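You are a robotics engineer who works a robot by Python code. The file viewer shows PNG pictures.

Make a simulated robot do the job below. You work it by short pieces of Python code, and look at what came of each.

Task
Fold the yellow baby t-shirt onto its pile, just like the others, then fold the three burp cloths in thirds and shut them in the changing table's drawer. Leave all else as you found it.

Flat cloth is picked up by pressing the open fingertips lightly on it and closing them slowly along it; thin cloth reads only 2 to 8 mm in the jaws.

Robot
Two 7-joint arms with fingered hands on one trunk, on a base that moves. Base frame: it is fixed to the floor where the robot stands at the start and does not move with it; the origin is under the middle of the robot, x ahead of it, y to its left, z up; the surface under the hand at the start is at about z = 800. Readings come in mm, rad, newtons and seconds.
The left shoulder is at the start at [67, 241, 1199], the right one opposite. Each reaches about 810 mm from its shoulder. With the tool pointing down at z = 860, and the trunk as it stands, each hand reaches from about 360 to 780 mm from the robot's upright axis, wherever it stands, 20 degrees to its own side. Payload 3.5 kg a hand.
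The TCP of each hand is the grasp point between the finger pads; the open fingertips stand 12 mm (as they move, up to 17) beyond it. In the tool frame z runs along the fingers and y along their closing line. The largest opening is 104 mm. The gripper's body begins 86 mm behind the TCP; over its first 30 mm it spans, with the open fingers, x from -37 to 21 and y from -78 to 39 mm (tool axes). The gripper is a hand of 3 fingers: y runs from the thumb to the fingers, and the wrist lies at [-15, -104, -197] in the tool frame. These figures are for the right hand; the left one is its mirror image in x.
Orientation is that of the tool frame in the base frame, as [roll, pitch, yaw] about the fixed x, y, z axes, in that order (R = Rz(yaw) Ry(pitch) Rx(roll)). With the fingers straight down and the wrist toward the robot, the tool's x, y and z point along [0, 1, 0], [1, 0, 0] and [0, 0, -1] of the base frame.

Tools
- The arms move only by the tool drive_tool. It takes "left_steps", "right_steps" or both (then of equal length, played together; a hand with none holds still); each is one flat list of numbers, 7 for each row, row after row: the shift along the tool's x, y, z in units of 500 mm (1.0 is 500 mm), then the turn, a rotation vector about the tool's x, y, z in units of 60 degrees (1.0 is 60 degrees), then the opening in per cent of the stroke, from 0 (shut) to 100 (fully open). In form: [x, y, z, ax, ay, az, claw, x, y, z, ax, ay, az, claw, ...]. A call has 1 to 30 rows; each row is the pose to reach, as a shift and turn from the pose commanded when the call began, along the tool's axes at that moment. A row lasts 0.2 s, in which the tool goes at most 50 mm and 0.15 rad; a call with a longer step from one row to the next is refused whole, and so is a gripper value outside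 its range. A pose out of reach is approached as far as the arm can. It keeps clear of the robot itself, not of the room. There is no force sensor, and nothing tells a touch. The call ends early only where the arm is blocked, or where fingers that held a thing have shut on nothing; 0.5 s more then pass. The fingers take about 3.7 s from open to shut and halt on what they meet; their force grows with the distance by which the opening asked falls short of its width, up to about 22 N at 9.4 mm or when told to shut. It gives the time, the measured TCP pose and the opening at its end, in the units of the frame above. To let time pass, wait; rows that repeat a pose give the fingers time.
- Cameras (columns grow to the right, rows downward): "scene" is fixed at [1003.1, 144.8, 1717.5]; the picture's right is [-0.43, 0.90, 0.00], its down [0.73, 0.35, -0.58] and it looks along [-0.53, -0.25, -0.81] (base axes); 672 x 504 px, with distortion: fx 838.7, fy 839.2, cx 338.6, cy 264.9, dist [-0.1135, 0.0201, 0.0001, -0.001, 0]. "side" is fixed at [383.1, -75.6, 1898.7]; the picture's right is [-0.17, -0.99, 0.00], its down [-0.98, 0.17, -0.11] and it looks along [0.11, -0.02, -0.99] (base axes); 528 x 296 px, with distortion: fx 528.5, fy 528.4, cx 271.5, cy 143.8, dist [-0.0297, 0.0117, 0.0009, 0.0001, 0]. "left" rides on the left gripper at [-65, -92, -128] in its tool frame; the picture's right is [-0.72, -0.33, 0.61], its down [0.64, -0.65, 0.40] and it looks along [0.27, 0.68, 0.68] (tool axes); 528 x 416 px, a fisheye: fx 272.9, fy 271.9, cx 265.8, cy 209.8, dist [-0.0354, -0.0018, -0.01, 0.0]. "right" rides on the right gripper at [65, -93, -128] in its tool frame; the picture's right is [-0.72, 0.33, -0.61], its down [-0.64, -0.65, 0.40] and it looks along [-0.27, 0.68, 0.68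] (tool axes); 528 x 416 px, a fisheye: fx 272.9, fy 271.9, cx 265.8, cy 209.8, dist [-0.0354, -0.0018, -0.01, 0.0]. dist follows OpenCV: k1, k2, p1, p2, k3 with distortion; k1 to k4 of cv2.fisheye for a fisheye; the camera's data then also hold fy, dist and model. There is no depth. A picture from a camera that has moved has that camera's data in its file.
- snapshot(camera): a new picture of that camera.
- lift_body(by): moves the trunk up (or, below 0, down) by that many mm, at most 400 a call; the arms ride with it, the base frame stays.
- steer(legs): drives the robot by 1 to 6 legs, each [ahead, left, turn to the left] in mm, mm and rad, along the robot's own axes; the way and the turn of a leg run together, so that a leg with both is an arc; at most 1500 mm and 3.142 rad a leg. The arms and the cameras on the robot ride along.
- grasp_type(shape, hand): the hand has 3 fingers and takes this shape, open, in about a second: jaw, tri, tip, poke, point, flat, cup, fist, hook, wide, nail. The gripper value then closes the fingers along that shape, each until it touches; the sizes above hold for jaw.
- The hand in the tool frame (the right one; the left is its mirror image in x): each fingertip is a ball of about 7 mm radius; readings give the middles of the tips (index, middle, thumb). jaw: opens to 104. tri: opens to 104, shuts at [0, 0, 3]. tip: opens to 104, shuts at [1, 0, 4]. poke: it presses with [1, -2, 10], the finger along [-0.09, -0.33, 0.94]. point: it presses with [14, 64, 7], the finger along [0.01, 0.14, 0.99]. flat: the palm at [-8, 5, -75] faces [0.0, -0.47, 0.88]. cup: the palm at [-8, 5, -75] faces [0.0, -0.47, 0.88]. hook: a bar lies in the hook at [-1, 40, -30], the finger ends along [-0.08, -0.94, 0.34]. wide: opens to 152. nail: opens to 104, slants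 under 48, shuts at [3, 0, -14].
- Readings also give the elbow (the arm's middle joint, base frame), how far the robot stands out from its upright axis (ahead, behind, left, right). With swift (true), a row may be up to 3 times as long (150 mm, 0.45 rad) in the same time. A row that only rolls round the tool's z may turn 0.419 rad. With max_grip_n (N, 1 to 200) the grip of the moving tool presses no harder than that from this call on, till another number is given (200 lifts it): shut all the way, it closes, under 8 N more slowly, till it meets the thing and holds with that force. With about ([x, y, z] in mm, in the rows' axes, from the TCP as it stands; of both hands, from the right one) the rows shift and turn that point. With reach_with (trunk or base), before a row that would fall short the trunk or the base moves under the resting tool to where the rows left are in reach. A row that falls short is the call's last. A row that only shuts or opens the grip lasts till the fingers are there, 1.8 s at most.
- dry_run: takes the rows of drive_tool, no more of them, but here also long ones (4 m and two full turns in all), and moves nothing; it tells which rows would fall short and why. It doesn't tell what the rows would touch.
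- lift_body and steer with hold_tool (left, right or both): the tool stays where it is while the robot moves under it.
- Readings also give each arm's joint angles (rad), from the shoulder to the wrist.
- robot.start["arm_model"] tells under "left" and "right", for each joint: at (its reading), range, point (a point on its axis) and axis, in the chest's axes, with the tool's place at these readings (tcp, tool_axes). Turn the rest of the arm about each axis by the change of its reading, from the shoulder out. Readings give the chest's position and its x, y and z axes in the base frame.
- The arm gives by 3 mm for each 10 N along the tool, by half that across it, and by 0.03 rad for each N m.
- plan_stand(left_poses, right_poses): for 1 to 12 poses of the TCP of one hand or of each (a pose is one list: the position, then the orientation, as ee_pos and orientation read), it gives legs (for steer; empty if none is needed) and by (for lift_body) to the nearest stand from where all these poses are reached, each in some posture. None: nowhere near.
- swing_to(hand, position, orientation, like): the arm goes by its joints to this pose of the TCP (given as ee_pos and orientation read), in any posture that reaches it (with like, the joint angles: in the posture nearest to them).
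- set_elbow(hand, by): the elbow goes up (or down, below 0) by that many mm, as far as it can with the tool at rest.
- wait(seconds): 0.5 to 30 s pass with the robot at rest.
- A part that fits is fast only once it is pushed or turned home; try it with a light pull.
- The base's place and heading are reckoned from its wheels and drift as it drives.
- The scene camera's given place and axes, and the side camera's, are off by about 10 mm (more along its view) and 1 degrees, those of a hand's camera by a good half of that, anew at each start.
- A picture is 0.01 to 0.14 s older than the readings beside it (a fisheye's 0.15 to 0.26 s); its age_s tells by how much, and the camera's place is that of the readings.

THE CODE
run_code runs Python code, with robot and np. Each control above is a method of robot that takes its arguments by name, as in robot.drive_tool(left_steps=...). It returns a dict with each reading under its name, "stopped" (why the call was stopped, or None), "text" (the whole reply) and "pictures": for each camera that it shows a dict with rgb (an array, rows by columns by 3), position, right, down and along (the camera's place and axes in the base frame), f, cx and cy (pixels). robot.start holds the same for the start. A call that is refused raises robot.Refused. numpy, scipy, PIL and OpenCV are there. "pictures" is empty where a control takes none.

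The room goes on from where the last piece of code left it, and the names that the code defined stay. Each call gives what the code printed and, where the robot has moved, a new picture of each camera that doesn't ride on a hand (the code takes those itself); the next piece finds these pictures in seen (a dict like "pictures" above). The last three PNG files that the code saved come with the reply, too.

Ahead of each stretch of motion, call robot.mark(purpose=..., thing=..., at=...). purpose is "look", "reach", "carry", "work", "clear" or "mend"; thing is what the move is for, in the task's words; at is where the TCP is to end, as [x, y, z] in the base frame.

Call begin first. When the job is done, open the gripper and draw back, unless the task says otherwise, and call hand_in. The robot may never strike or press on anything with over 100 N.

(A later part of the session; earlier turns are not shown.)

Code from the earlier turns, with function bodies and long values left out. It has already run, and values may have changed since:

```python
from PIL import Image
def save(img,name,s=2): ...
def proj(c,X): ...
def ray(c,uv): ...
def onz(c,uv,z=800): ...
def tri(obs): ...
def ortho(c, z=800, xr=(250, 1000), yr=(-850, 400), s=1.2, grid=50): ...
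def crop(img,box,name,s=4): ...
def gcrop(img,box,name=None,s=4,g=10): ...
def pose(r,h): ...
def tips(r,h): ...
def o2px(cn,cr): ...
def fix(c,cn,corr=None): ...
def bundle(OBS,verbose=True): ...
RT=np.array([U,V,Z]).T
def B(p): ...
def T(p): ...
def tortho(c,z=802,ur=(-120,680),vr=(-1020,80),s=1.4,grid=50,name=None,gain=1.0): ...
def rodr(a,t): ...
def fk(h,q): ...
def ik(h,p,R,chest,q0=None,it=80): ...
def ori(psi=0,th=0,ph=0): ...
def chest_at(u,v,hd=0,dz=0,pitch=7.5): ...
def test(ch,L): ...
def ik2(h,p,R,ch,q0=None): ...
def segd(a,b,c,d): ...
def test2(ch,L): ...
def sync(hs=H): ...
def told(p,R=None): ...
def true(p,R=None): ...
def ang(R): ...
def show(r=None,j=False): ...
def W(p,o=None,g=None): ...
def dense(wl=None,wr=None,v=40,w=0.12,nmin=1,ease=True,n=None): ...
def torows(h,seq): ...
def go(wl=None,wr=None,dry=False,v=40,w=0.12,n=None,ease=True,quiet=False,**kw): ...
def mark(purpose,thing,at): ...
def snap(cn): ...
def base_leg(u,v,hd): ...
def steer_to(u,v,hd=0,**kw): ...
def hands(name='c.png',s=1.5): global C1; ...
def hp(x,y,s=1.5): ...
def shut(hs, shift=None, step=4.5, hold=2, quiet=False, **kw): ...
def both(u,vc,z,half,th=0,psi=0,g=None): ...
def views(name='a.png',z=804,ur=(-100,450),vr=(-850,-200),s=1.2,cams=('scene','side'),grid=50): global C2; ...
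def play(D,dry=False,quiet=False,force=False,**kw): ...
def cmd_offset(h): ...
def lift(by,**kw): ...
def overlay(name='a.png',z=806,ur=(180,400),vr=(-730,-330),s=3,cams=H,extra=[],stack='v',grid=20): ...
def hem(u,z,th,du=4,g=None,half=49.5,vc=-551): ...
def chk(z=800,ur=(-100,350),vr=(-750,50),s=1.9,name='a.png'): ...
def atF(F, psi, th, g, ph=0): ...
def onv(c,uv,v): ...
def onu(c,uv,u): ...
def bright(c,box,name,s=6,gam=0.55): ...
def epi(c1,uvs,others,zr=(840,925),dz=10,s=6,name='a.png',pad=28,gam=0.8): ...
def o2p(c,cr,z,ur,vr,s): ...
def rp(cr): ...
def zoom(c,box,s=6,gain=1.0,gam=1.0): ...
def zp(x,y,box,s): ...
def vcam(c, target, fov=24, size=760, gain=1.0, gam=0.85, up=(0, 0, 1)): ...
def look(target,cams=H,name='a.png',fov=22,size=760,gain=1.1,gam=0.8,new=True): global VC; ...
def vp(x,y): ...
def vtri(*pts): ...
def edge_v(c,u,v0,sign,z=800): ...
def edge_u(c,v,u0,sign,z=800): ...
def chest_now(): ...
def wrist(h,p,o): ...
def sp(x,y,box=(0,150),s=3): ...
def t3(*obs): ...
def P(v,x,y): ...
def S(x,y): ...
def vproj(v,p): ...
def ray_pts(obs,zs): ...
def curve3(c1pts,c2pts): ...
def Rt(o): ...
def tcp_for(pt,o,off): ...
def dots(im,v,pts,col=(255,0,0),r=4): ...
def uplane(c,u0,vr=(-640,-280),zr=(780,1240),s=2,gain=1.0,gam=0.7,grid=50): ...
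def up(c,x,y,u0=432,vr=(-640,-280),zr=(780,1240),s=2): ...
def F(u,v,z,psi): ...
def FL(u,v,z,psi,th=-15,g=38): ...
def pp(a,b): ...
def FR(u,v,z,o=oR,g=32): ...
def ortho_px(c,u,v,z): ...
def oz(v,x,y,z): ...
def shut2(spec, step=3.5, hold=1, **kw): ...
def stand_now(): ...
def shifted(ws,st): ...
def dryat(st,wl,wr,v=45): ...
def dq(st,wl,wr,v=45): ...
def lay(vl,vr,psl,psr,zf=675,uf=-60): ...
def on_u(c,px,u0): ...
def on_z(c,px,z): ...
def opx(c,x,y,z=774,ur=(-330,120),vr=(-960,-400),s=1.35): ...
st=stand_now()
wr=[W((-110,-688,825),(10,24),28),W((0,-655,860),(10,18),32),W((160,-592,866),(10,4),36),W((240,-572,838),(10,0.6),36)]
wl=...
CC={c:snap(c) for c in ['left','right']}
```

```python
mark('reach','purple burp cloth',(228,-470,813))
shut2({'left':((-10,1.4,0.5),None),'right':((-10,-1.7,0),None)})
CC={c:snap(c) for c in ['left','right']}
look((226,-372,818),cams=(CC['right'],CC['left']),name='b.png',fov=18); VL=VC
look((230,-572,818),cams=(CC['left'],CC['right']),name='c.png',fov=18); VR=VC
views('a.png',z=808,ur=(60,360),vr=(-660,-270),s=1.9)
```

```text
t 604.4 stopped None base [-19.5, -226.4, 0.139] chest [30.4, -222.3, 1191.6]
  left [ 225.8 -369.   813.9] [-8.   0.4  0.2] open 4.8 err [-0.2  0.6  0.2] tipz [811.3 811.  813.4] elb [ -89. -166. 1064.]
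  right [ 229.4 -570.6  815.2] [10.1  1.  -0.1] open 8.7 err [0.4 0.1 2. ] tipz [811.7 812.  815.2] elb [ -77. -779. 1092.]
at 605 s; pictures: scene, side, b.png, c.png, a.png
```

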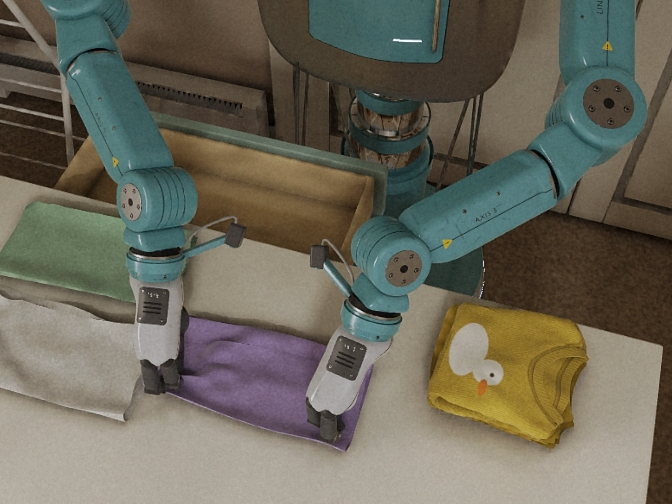

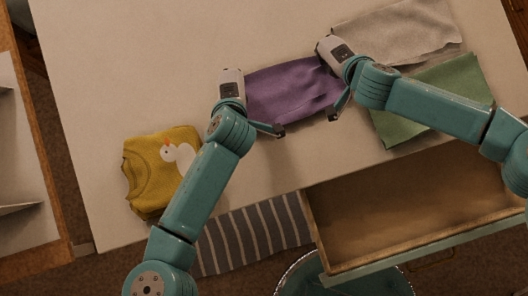

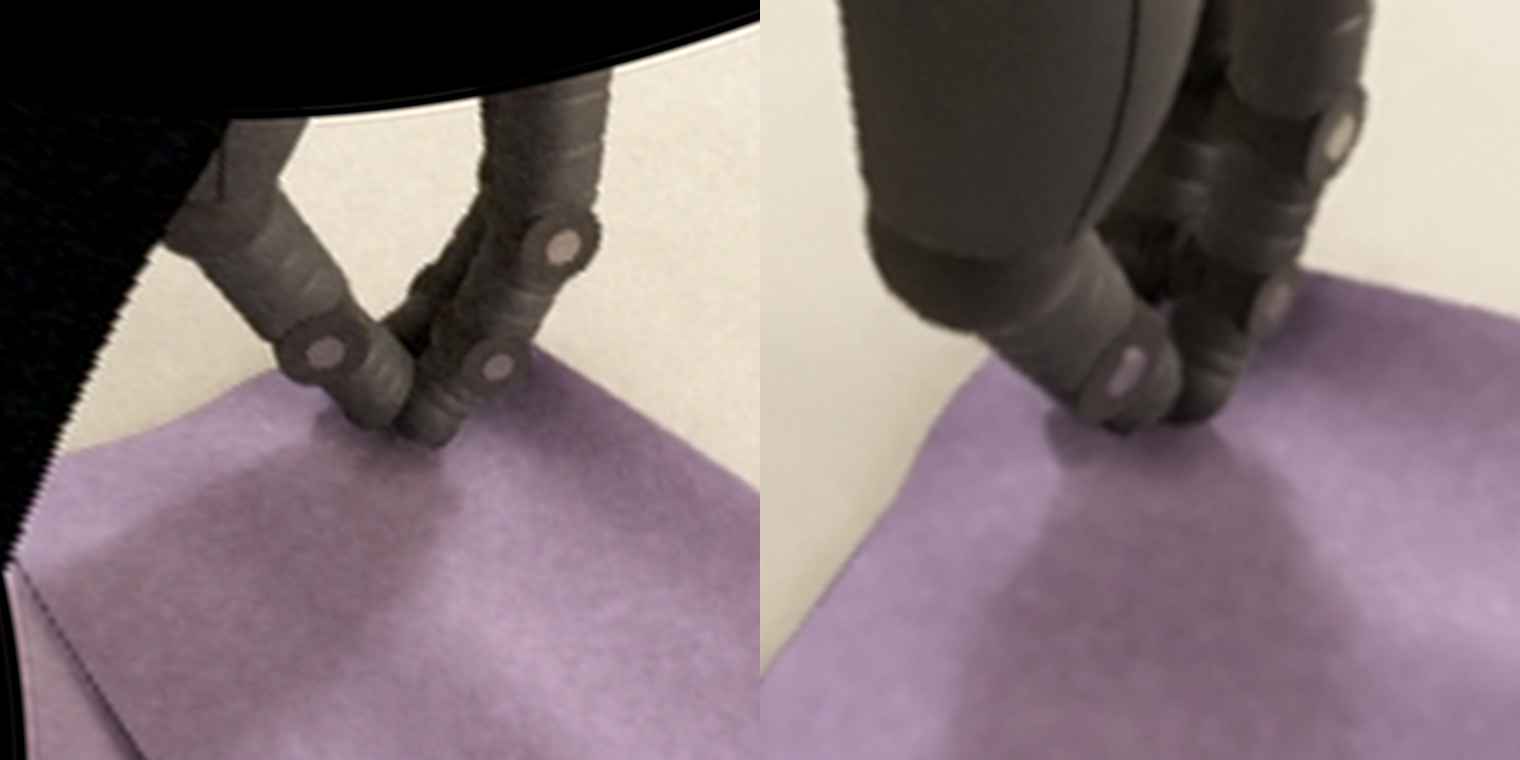

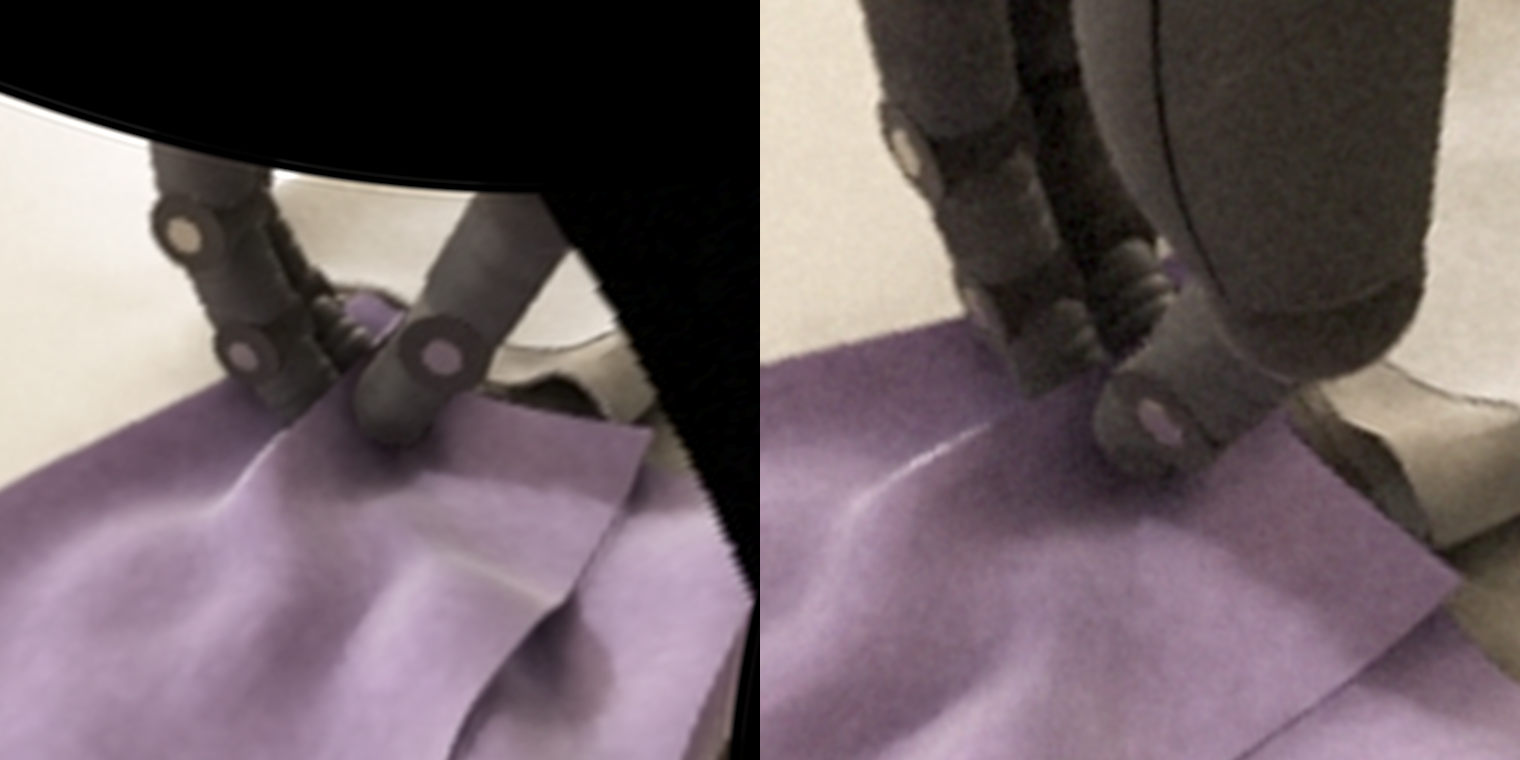

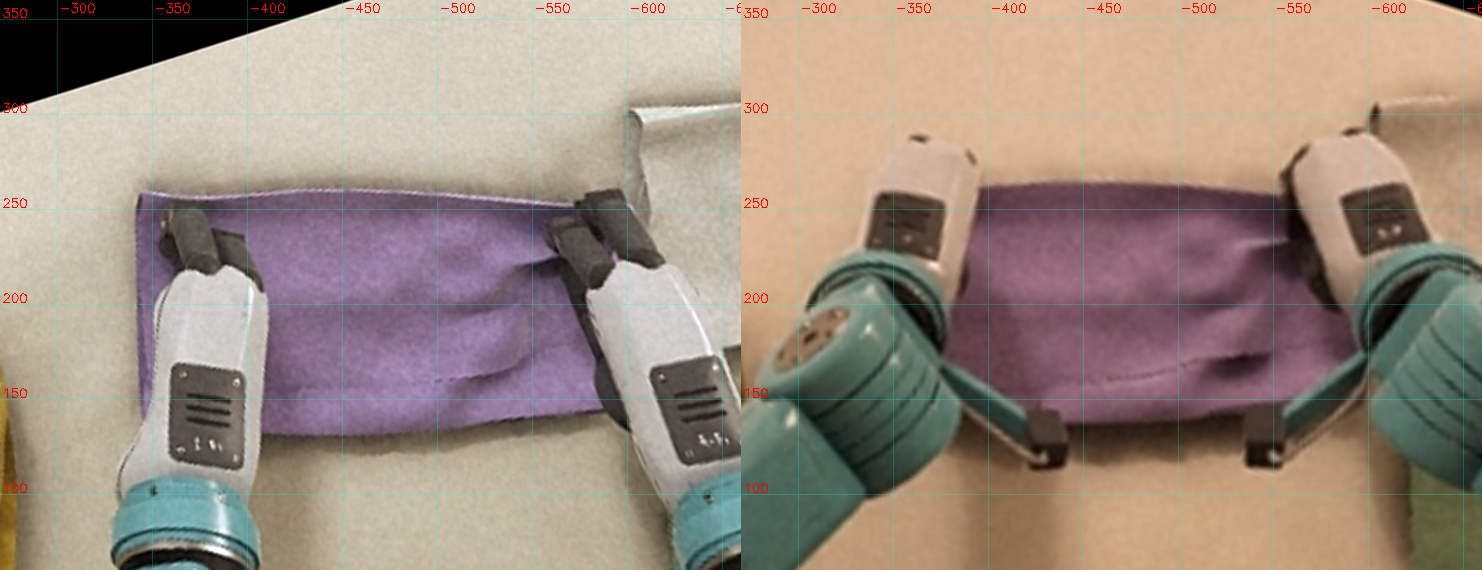

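```python
mark('mend','purple burp cloth',(226,-370,828))
go([W((226,-369,822),(-8,0.4),13),W((226,-370,830),(-8,0.4),40)],[W((229,-570,824),(10,0.6),0),W((228,-568,846),(10,0.6),0)],v=8,ease=False)
CC={c:snap(c) for c in ['left','right','scene']}
look((215,-400,815),cams=(CC['right'],CC['left']),name='b.png',fov=26); VL=VC
look((220,-550,822),cams=(CC['left'],CC['right']),name='c.png',fov=22); VR=VC
views('a.png',z=808,ur=(60,360),vr=(-660,-270),s=1.9)
```

```text
t 606.7 stopped None base [-19.5, -226.4, 0.139] chest [30.8, -222.2, 1191.6]
  left [ 225.8 -369.8  830.1] [-8.   0.4  0.2] open 39.8 err [-0.2  0.2  0.1] tipz [826.3 826.4 826.8] elb [ -87. -161. 1070.]
  right [ 228.2 -568.1  846.2] [10.2  0.8 -0.1] open 7.1 err [ 0.2 -0.1  0.2] tipz [842.3 843.  845. ] elb [ -74. -788. 1106.]
at 607 s; pictures: scene, side, b.png, c.png, a.png
```

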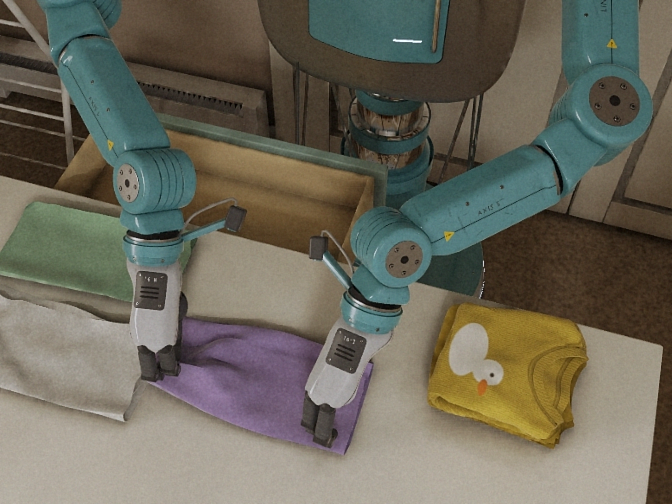

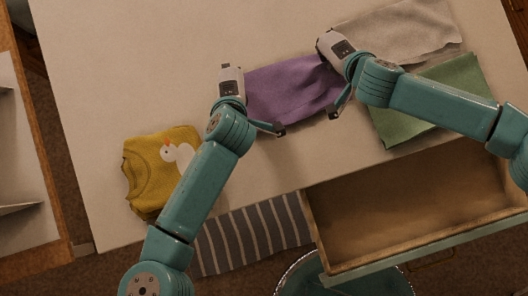

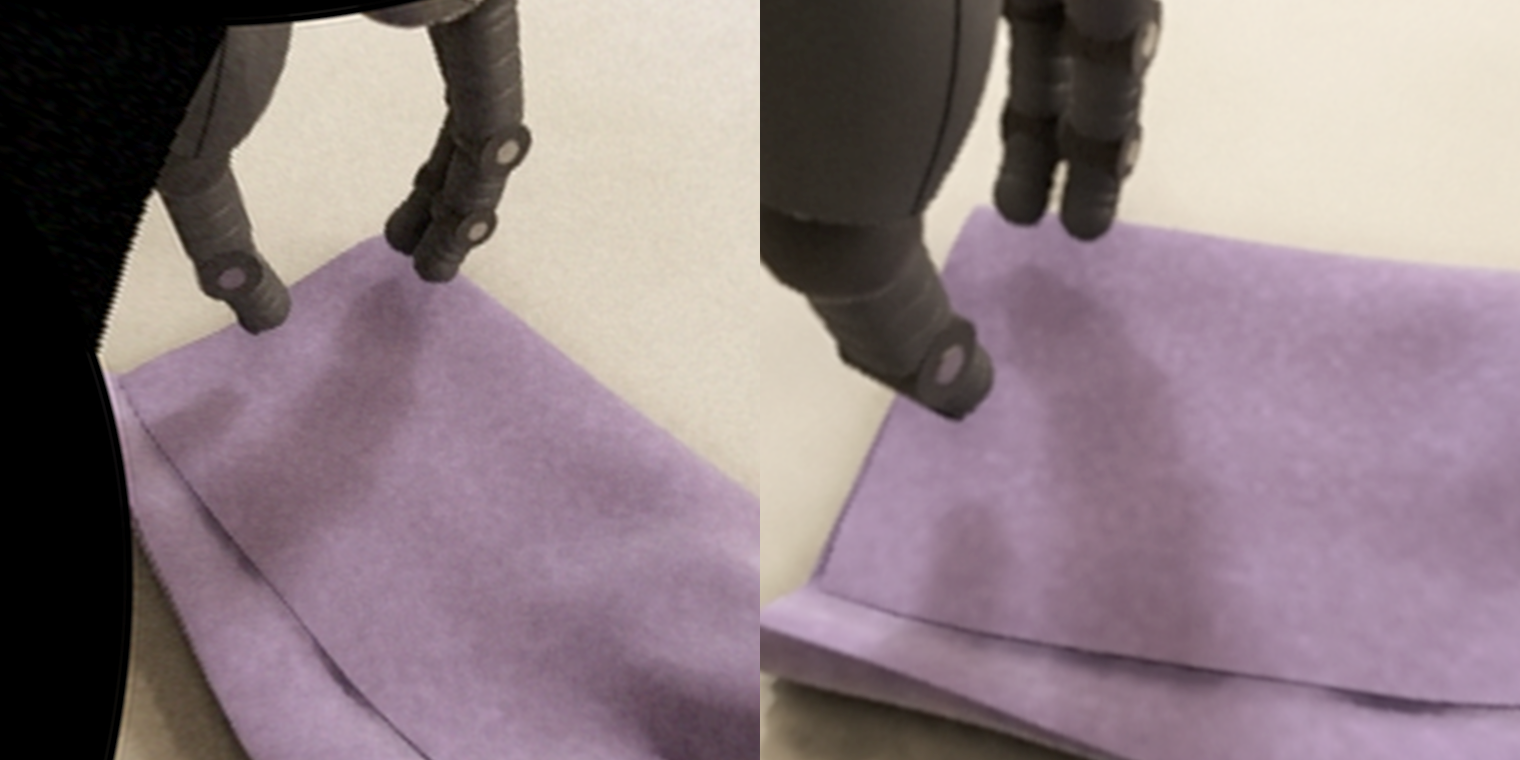

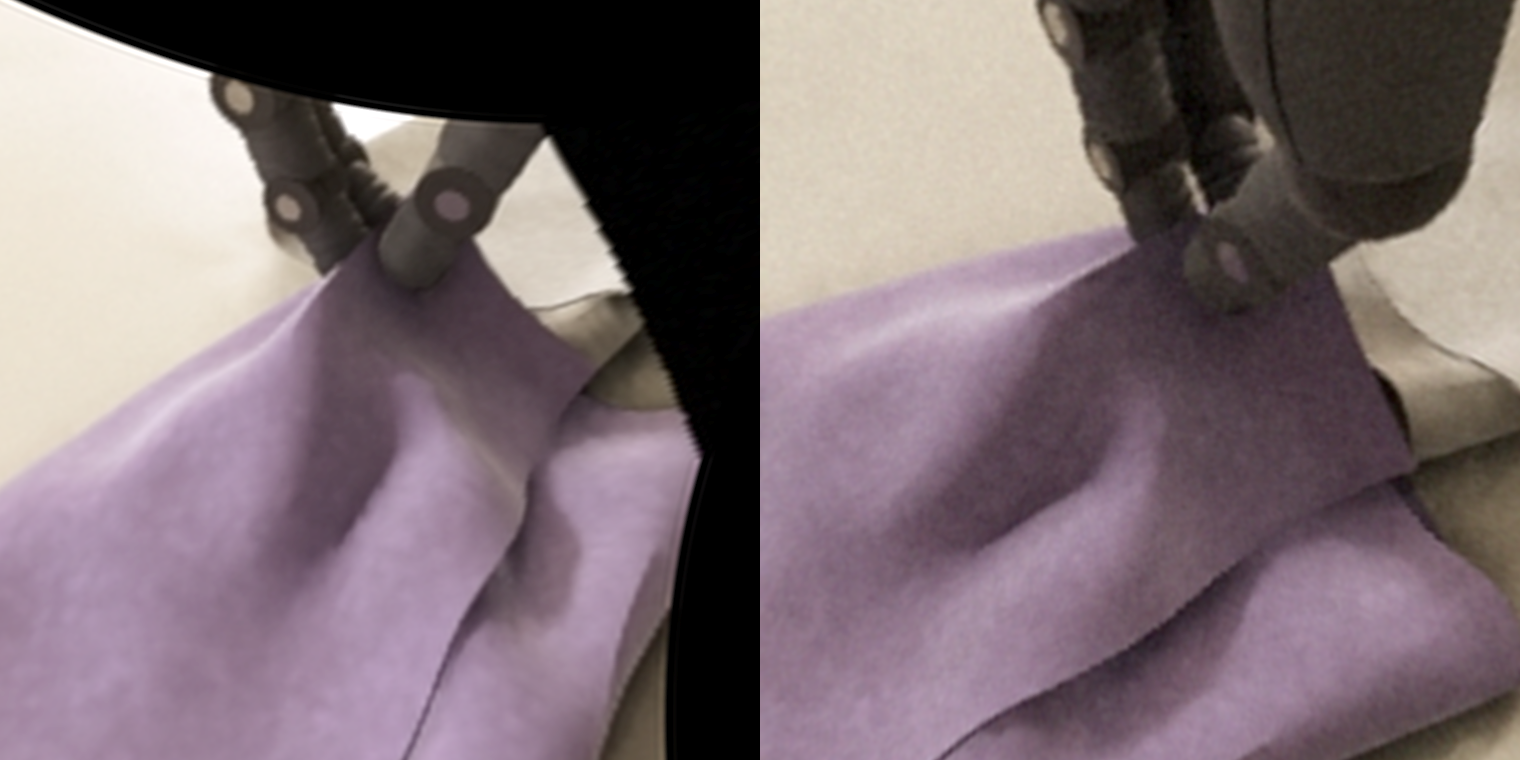

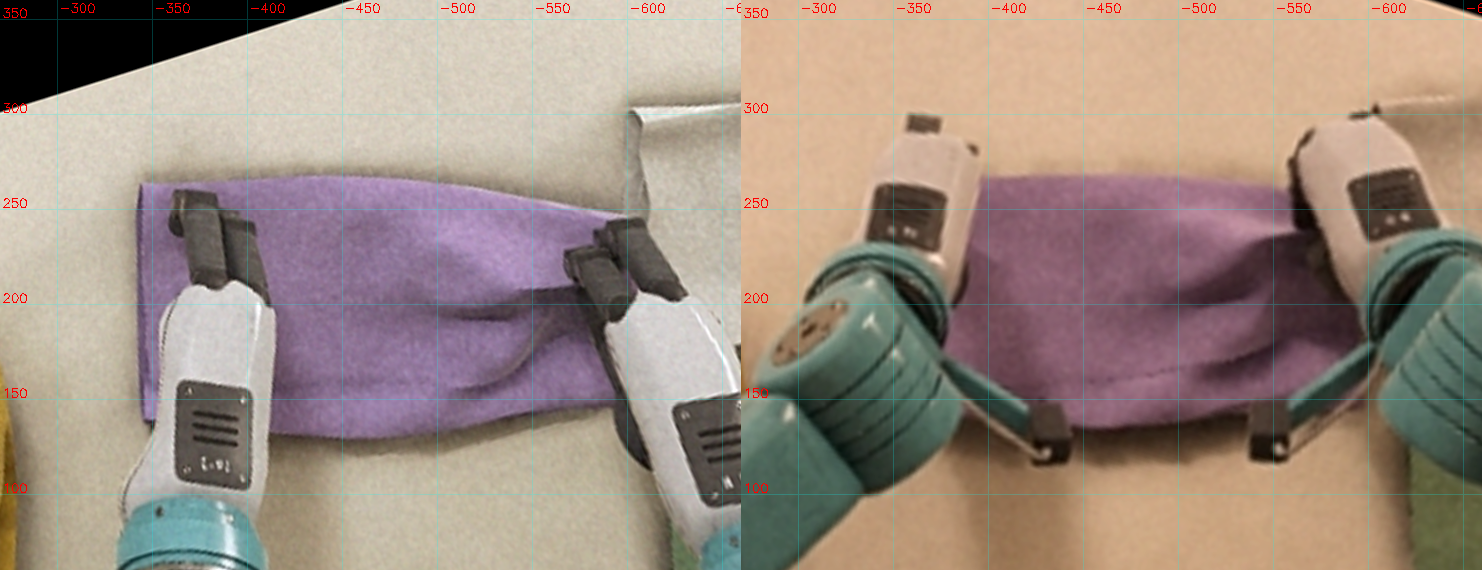

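```python
mark('mend','purple burp cloth',(226,-372,812))
go([W((227,-372,812.6),(-8,0.7),40)],None,v=8)
shut2({'left':((-4,0.5,-1.2),(-8,0.9))},step=3.5)
CC={c:snap(c) for c in ['left','right']}
look((222,-375,818),cams=(CC['right'],CC['left']),name='b.png',fov=20); VL=VC
views('a.png',z=808,ur=(60,360),vr=(-660,-270),s=1.9)
```

```text
t 607.9 stopped None base [-19.6, -226.4, 0.139] chest [30.2, -222.3, 1191.7]
  left [ 227.6 -372.3  815.4] [-8.2  0.9  0.2] open 40.0 err [ 0.6 -0.3  2.8] tipz [811.8 812.4 811.6] elb [ -89. -169. 1063.]
  right [ 228.  -568.   846.2] [10.2  0.9 -0.1] open 7.1 err [ 0.  -0.   0.2] tipz [842.3 843.  845. ] elb [ -74. -788. 1106.]
t 610.5 stopped None base [-19.5, -226.4, 0.139] chest [30.3, -222.4, 1191.6]
  left [ 224.2 -372.4  815.4] [-8.3  1.4  0.1] open 14.3 err [ 1.2 -0.9  4. ] tipz [814.5 813.3 814.6] elb [ -91. -164. 1061.]
  right [ 227.7 -568.   846.2] [10.2  0.9 -0.1] open 7.1 err [-0.3 -0.   0.2] tipz [842.3 843.  845. ] elb [ -74. -788. 1106.]
at 611 s; pictures: scene, side, b.png, a.png
```

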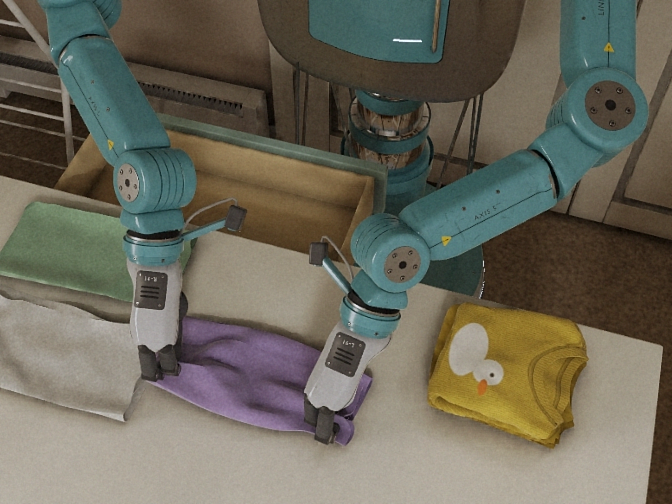

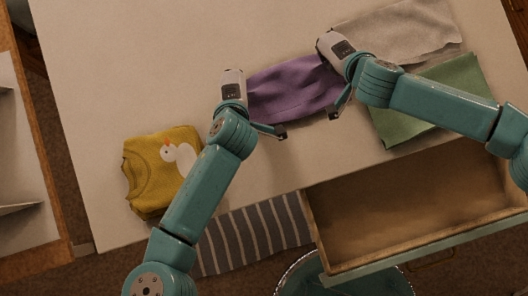

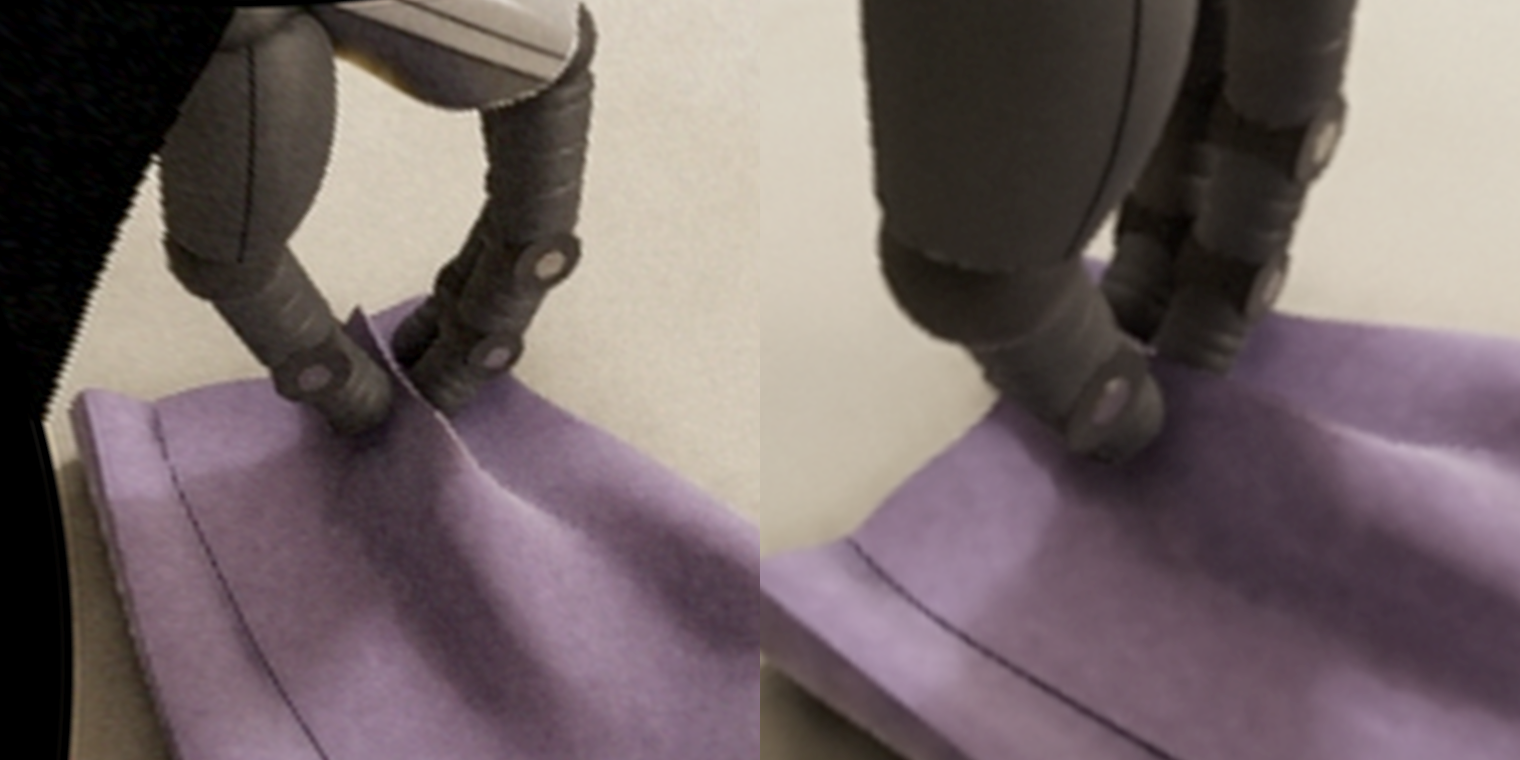

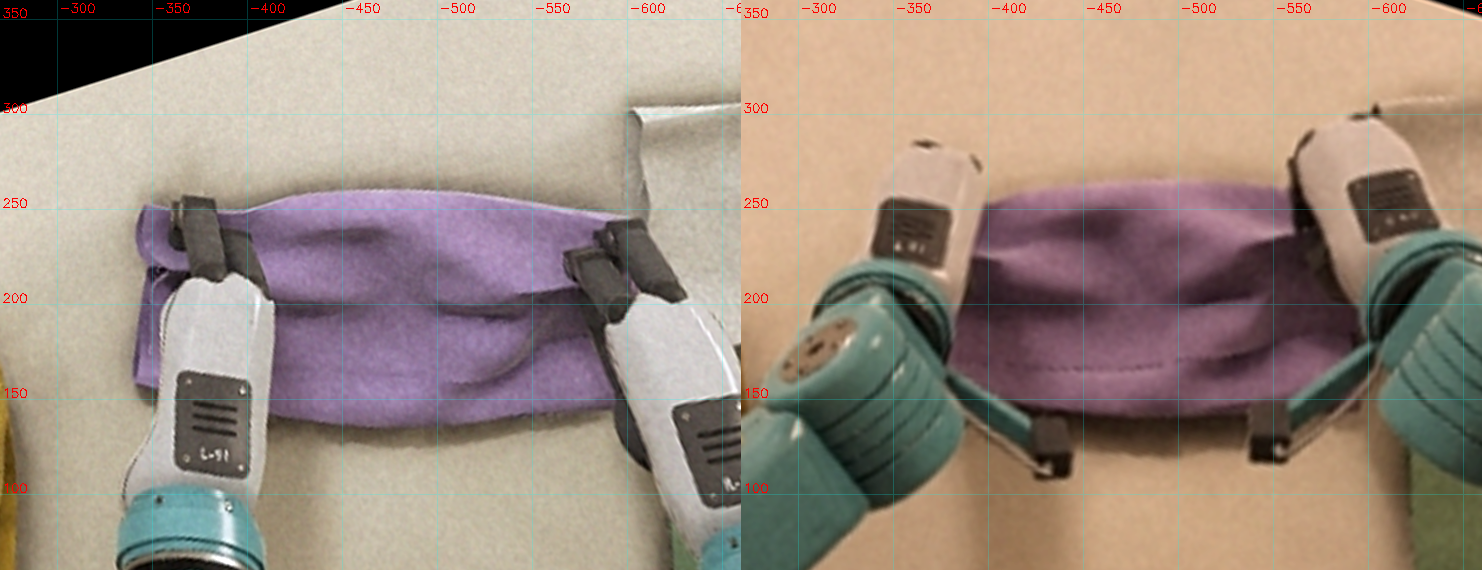

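```python
wl=[W((222,-372,850),(-8,0)),W((205,-374,910),(-8,-2)),W((110,-420,932),(-8,-8)),W((-45,-503,925),(-8,-16)),W((-100,-508,850),(-8,-20))]
wr=[W((226,-568,858),(10,0)),W((209,-570,911),(10,-2)),W((114,-616,932),(10,-8)),W((-41,-699,925),(10,-16)),W((-96,-704,850),(10,-20))]
print(dq(stand_now(),wl,wr))
mark('carry','purple burp cloth',(-75,-606,702))
go(wl,wr,v=[14,22,32,32,26])
CC={c:snap(c) for c in ['left','right','scene','side']}
i1,v1=vcam(CC['left'],(-110,-610,790),42,760,1.3,0.75); i2,v2=vcam(CC['right'],(-110,-600,790),42,760,1.4,0.75)
Image.fromarray(np.hstack([i1,i2])).save('b.png')
i3,v3=vcam(CC['scene'],(-100,-606,800),9,760,1.5,0.85); i4,v4=vcam(CC['side'],(-100,-606,800),10,760,1.5,0.85,up=(1,0,0))
Image.fromarray(np.hstack([i3,i4])).save('c.png')
```

```text
OK
t 615.0 stopped None base [-19.6, -226.4, 0.139] chest [30.6, -222.3, 1192.0]
  left [-100.1 -507.7  849.6] [ -7.9 -19.7   0. ] open 4.6 err [-0.1  0.3 -0.4] tipz [842.9 843.7 849.6] elb [ -80. -213. 1069.]
  right [ -95.8 -703.6  850.3] [ 10.1 -19.9  -0.3] open 5.8 err [0.2 0.4 0.3] tipz [843.7 844.7 851.5] elb [-220. -978. 1135.]
at 615 s; pictures: scene, side, b.png, c.png
```

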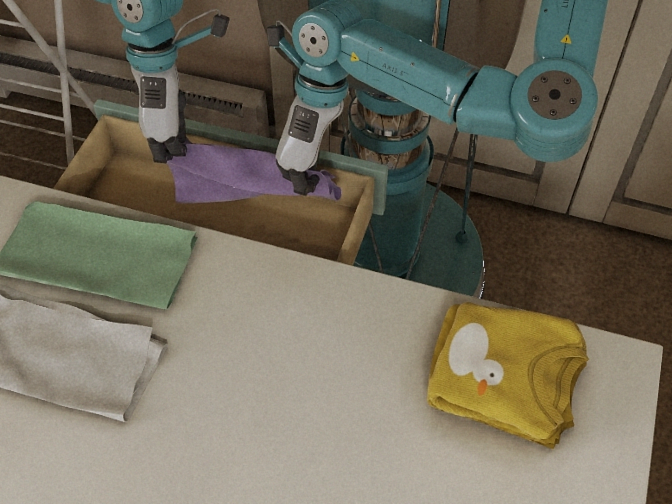

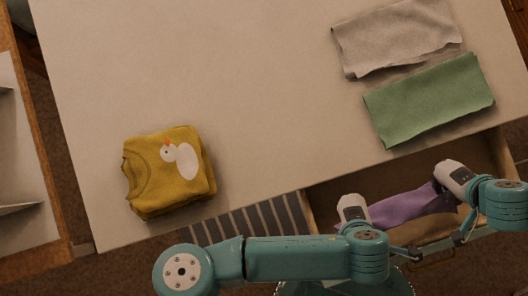

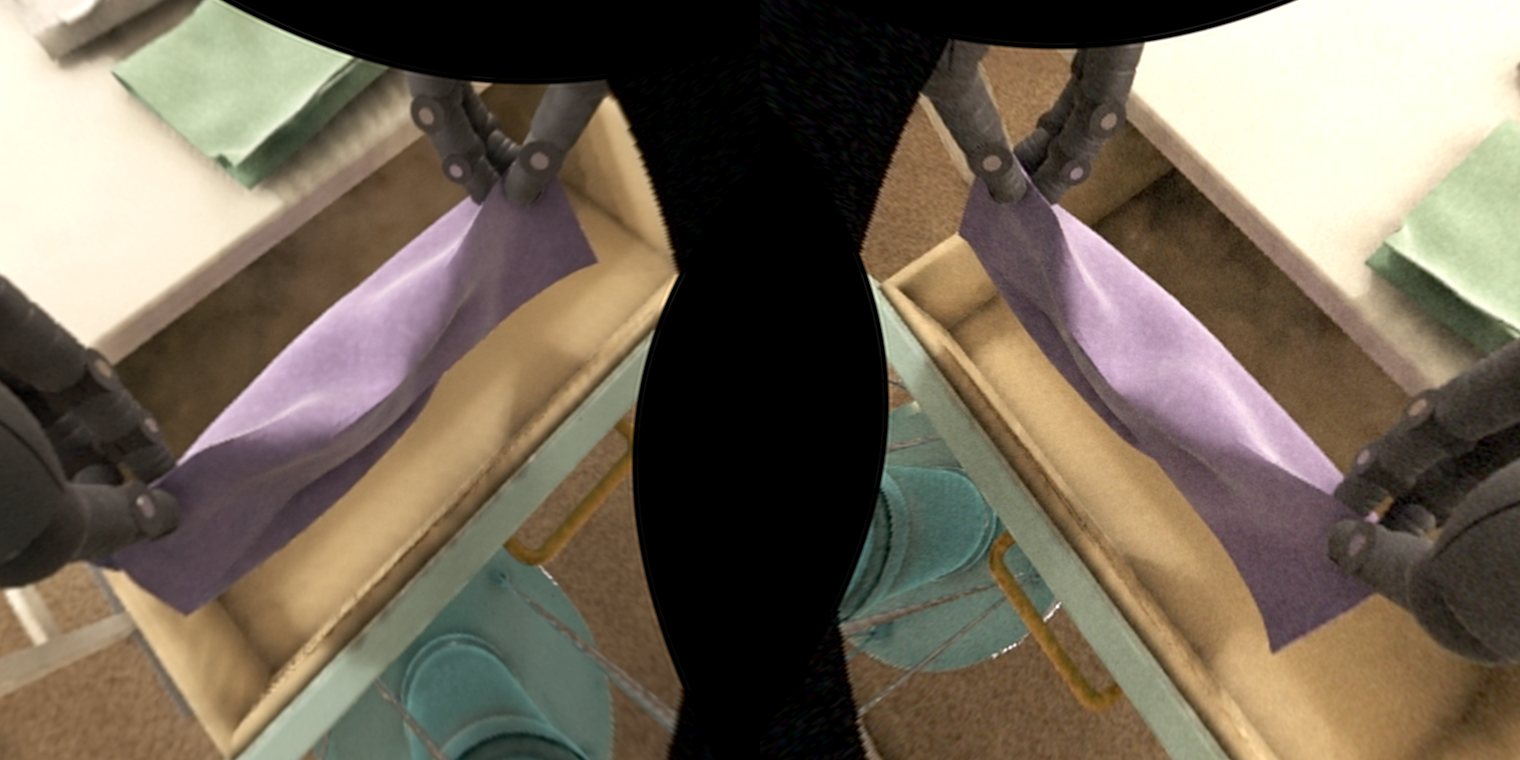

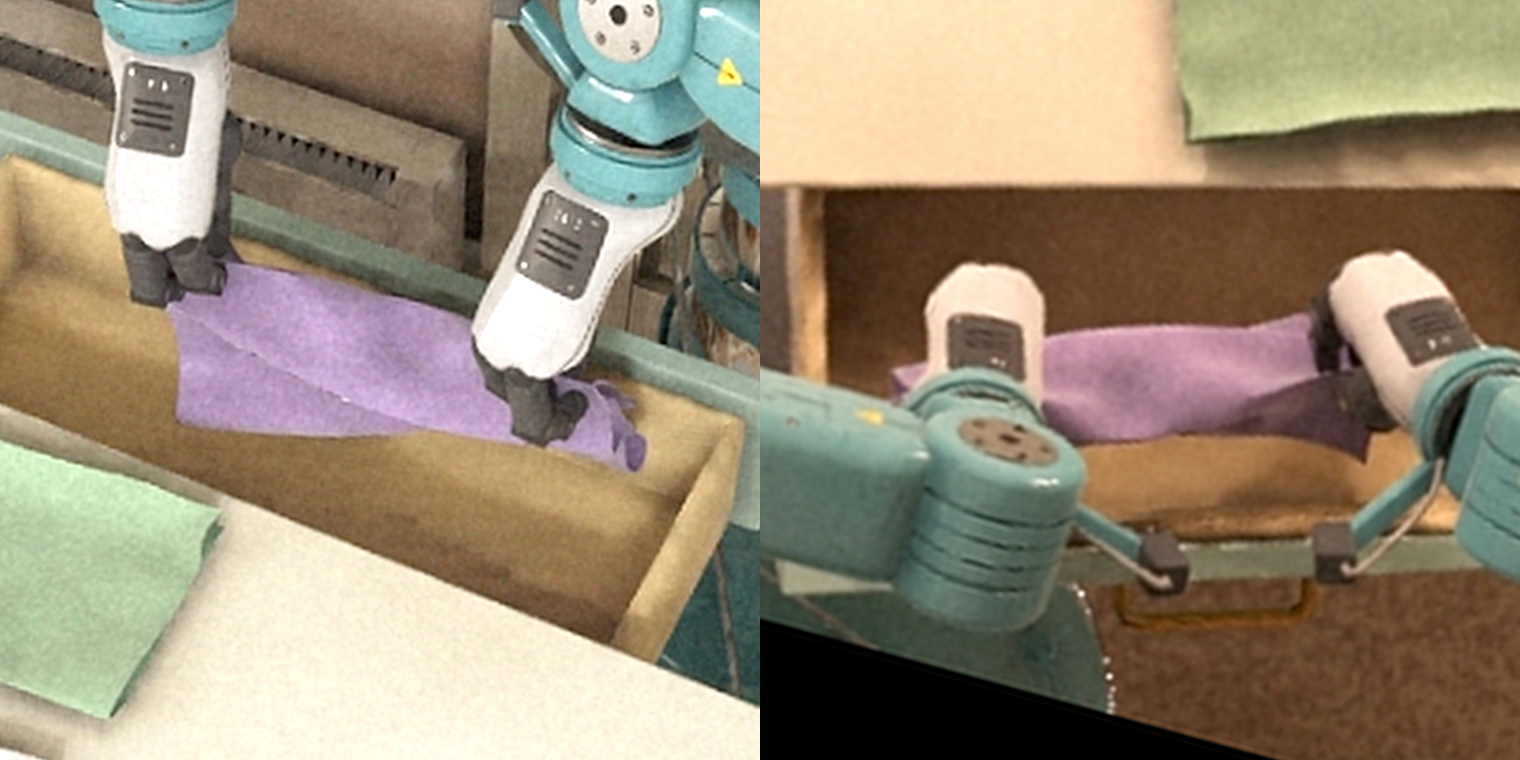

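```python
i3,v3=vcam(CC['scene'],(-100,-606,805),6,1100,1.5,0.85)
Image.fromarray(i3).save('c.png')
i1,v1=vcam(CC['left'],(-105,-690,800),20,760,1.5,0.7); i2,v2=vcam(CC['right'],(-105,-520,800),20,760,1.6,0.7)
Image.fromarray(np.hstack([i1,i2])).save('b.png')
i4,v4=vcam(CC['side'],(-100,-606,800),7,1000,1.6,0.8,up=(1,0,0)); Image.fromarray(i4).save('a.png')
```

```text
at 615 s; pictures: c.png, b.png, a.png
```

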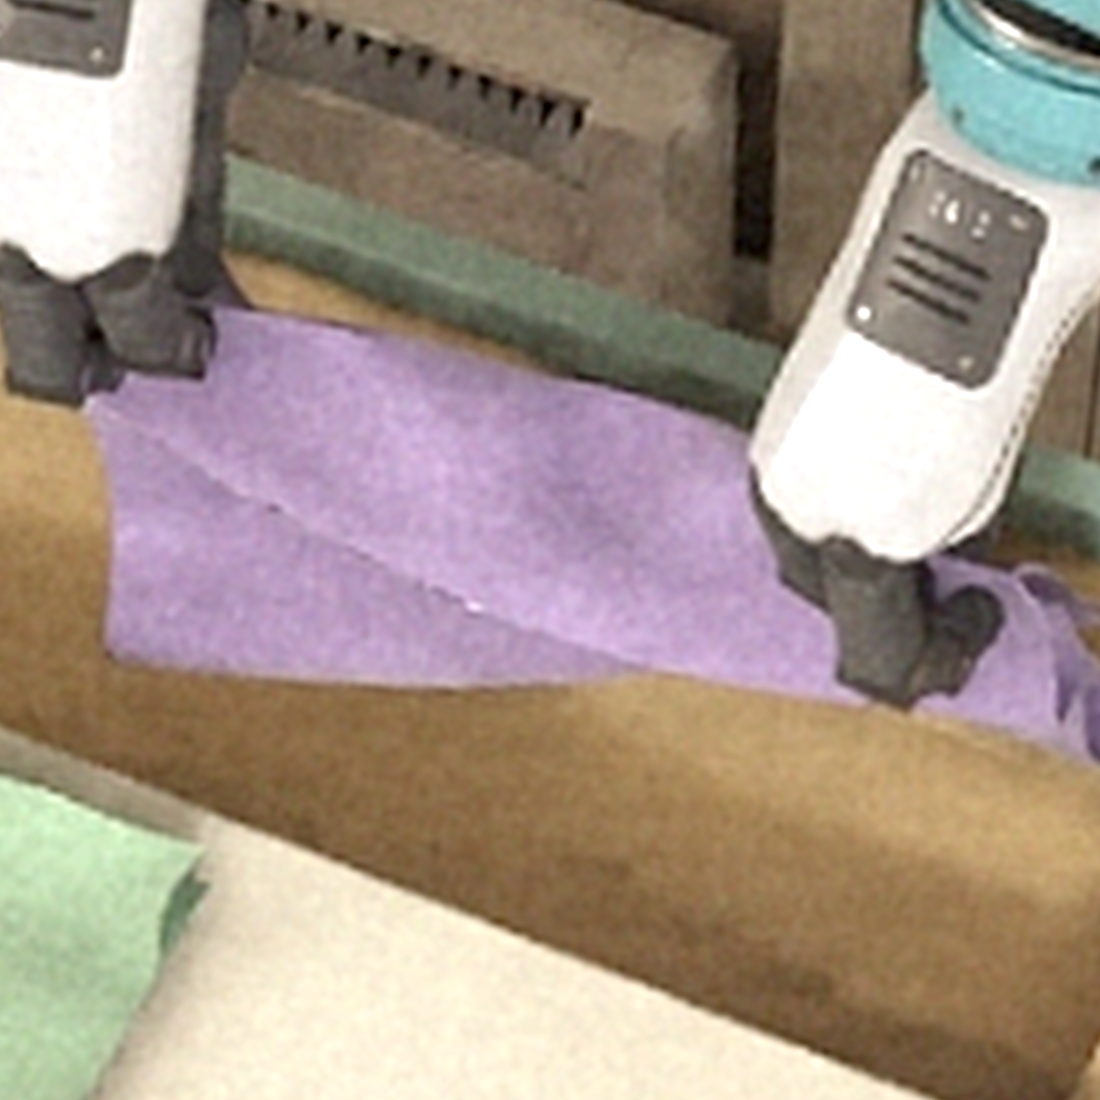

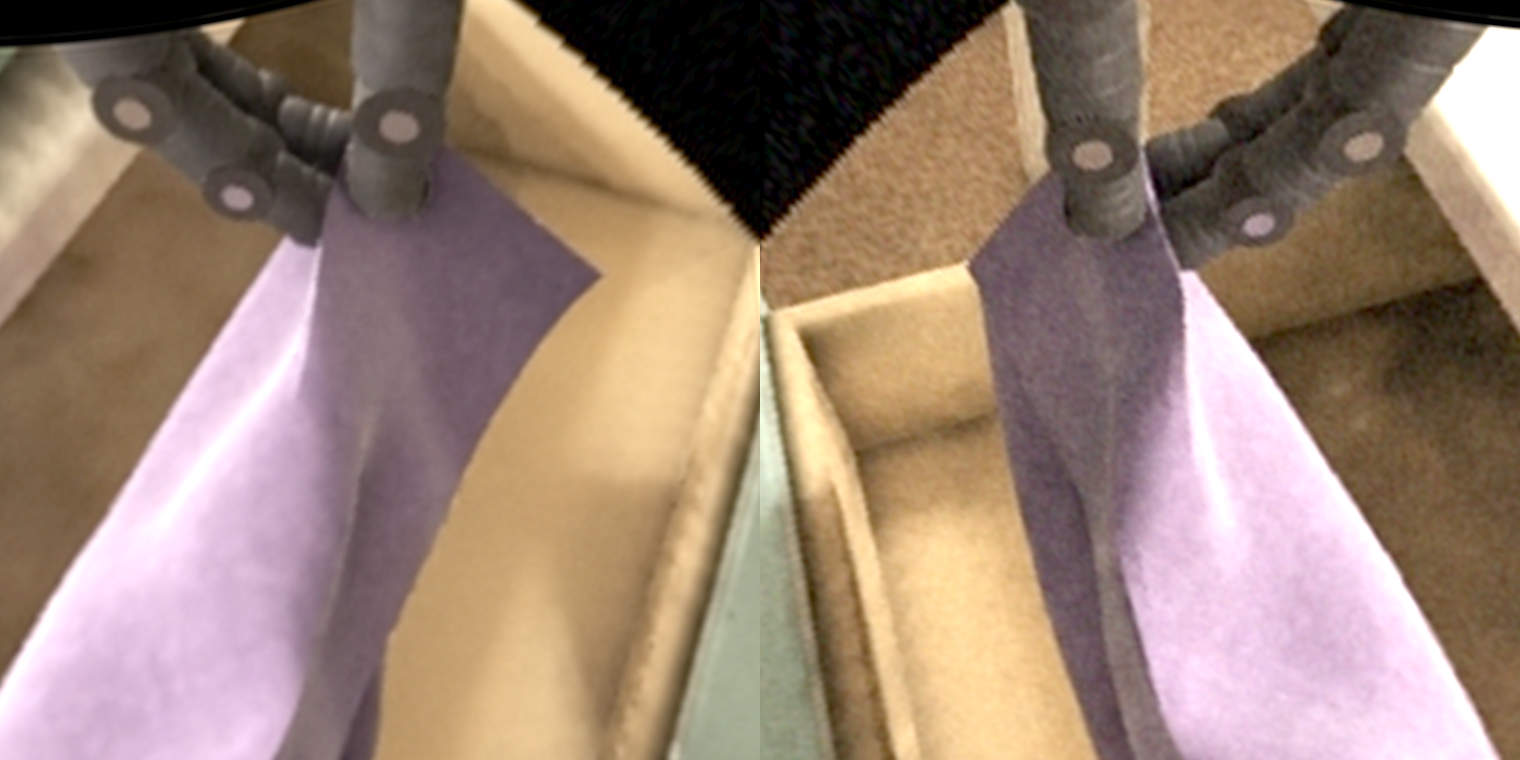

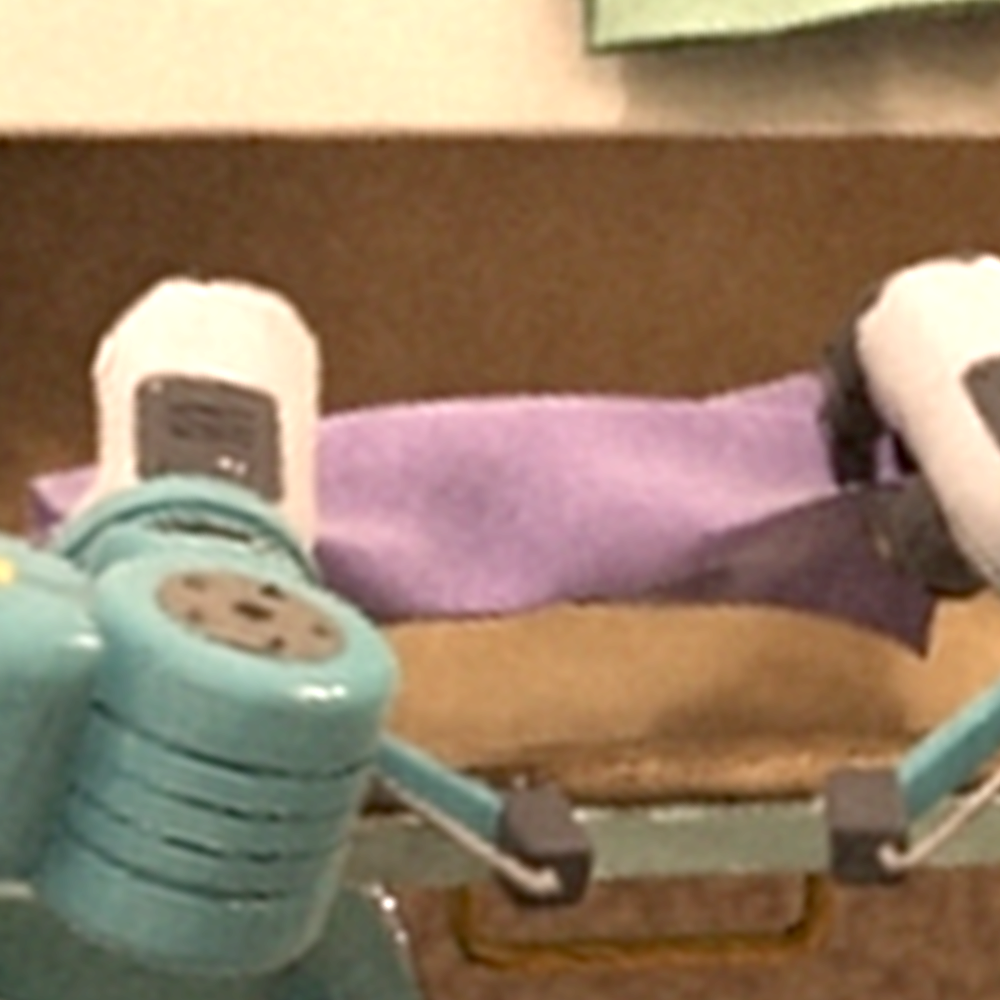

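```python
def on_v(c,px,v0):
    d=RT.T@np.reshape(ray(c,px),3); p=T(c['position']); return np.round(p+d*(v0-p[1])/d[1],1)
for v0 in (-715,-725,-735): print(v0,'bottom corner',on_v(*P(v3,108,658),v0),'far fold end',on_v(*P(v3,92,402),v0))
for u0 in (-70,-80,-90,-100): print(u0,[on_u(*P(v3,x,y),u0) for x,y in [(108,658),(400,688),(640,672)]])
print('flap corner R',t3(P(v1,602,275),P(v4,925,657)))
print('flap corner L',on_v(*P(v2,210,265),-480))
print('side silhouettes',[on_z(*P(v4,x,y),z) for x,y,z in [(800,375,730),(700,402,730),(550,397,820),(30,485,820)]])
```

```text
-715 bottom corner [ -74.4 -715.   735.9] far fold end [ -78. -715.  824.]
-725 bottom corner [ -89.2 -725.   715.5] far fold end [ -92.8 -725.   805.3]
-735 bottom corner [-103.9 -735.   695. ] far fold end [-107.6 -735.   786.7]
-70 [array([ -70. , -712. ,  742.1]), array([ -70. , -630.4,  773.9]), array([ -70. , -568. ,  812.5])]
-80 [array([ -80. , -718.8,  728.2]), array([ -80. , -636. ,  760.5]), array([ -80. , -572.8,  799.6])]
-90 [array([ -90. , -725.6,  714.3]), array([ -90. , -641.7,  747.1]), array([ -90. , -577.5,  786.7])]
-100 [array([-100. , -732.4,  700.4]), array([-100. , -647.3,  733.6]), array([-100. , -582.2,  773.8])]
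flap corner R (array([-144.4, -722.2,  820.9]), [[-0.5, -0.2], [0.2, 0.2]])
flap corner L [-134.8 -480.   806.4]
side silhouettes [array([ -70.2, -711.6,  730. ]), array([ -77.8, -681. ,  730. ]), array([ -70.5, -615.6,  820. ]), array([ -92.2, -475. ,  820. ])]
at 615 s; pictures: none, as the robot has not moved
```

```python
pth=[((-130,808),-14),((-140,780),-11),((-110,754),-7),((-78,730),-2),((-72,714),0),((-73,706),0)]
wl=[W((u-2,-510,z),(-8,th)) for (u,z),th in pth]
wr=[W((u+2,-706,z),(10,th)) for (u,z),th in pth]
print(dq(stand_now(),wl,wr))
mark('carry','purple burp cloth',(-73,-608,706))
go(wl,wr,v=[20,18,18,16,10,7])
def drawer_look():
    global CC,v1,v2,v3,v4
    CC={c:snap(c) for c in ['left','right','scene','side']}
    i1,v1=vcam(CC['left'],(-105,-620,695),44,760,1.5,0.7); i2,v2=vcam(CC['right'],(-105,-595,695),44,760,1.6,0.7)
    Image.fromarray(np.hstack([i1,i2])).save('b.png')
    a=[tortho(CC[c],z=695,ur=(-230,60),vr=(-800,-420),s=2,grid=50,gain=1.9) for c in ('scene','side')]
    Image.fromarray(np.hstack(a)).save('a.png')
drawer_look()
```

```text
OK
Traceback (most recent call last):
  File "code280", line 6, in <module>
    go(wl,wr,v=[20,18,18,16,10,7])
    ~~^^^^^^^^^^^^^^^^^^^^^^^^^^^^
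  File "code10", line 75, in go
    return play(dense(wl,wr,v=v,w=w,n=n,ease=ease),dry=dry,quiet=quiet,**kw)
  File "code20", line 12, in play
    if not ok: raise RuntimeError('not in reach: '+txt)
               ^^^^^^^^^^^^^^^^^^^^^^^^^^^^^^^^^^^^^^^^
RuntimeError: not in reach: left hand would fall short: row 5 (row 5: the arm would meet the robot's body; short by 9.0 mm and 0.017 rad; another posture of the arm reaches the last pose; with reach_with the robot looks for a place from which the rows are in reach)
at 615 s; pictures: scene, side
```

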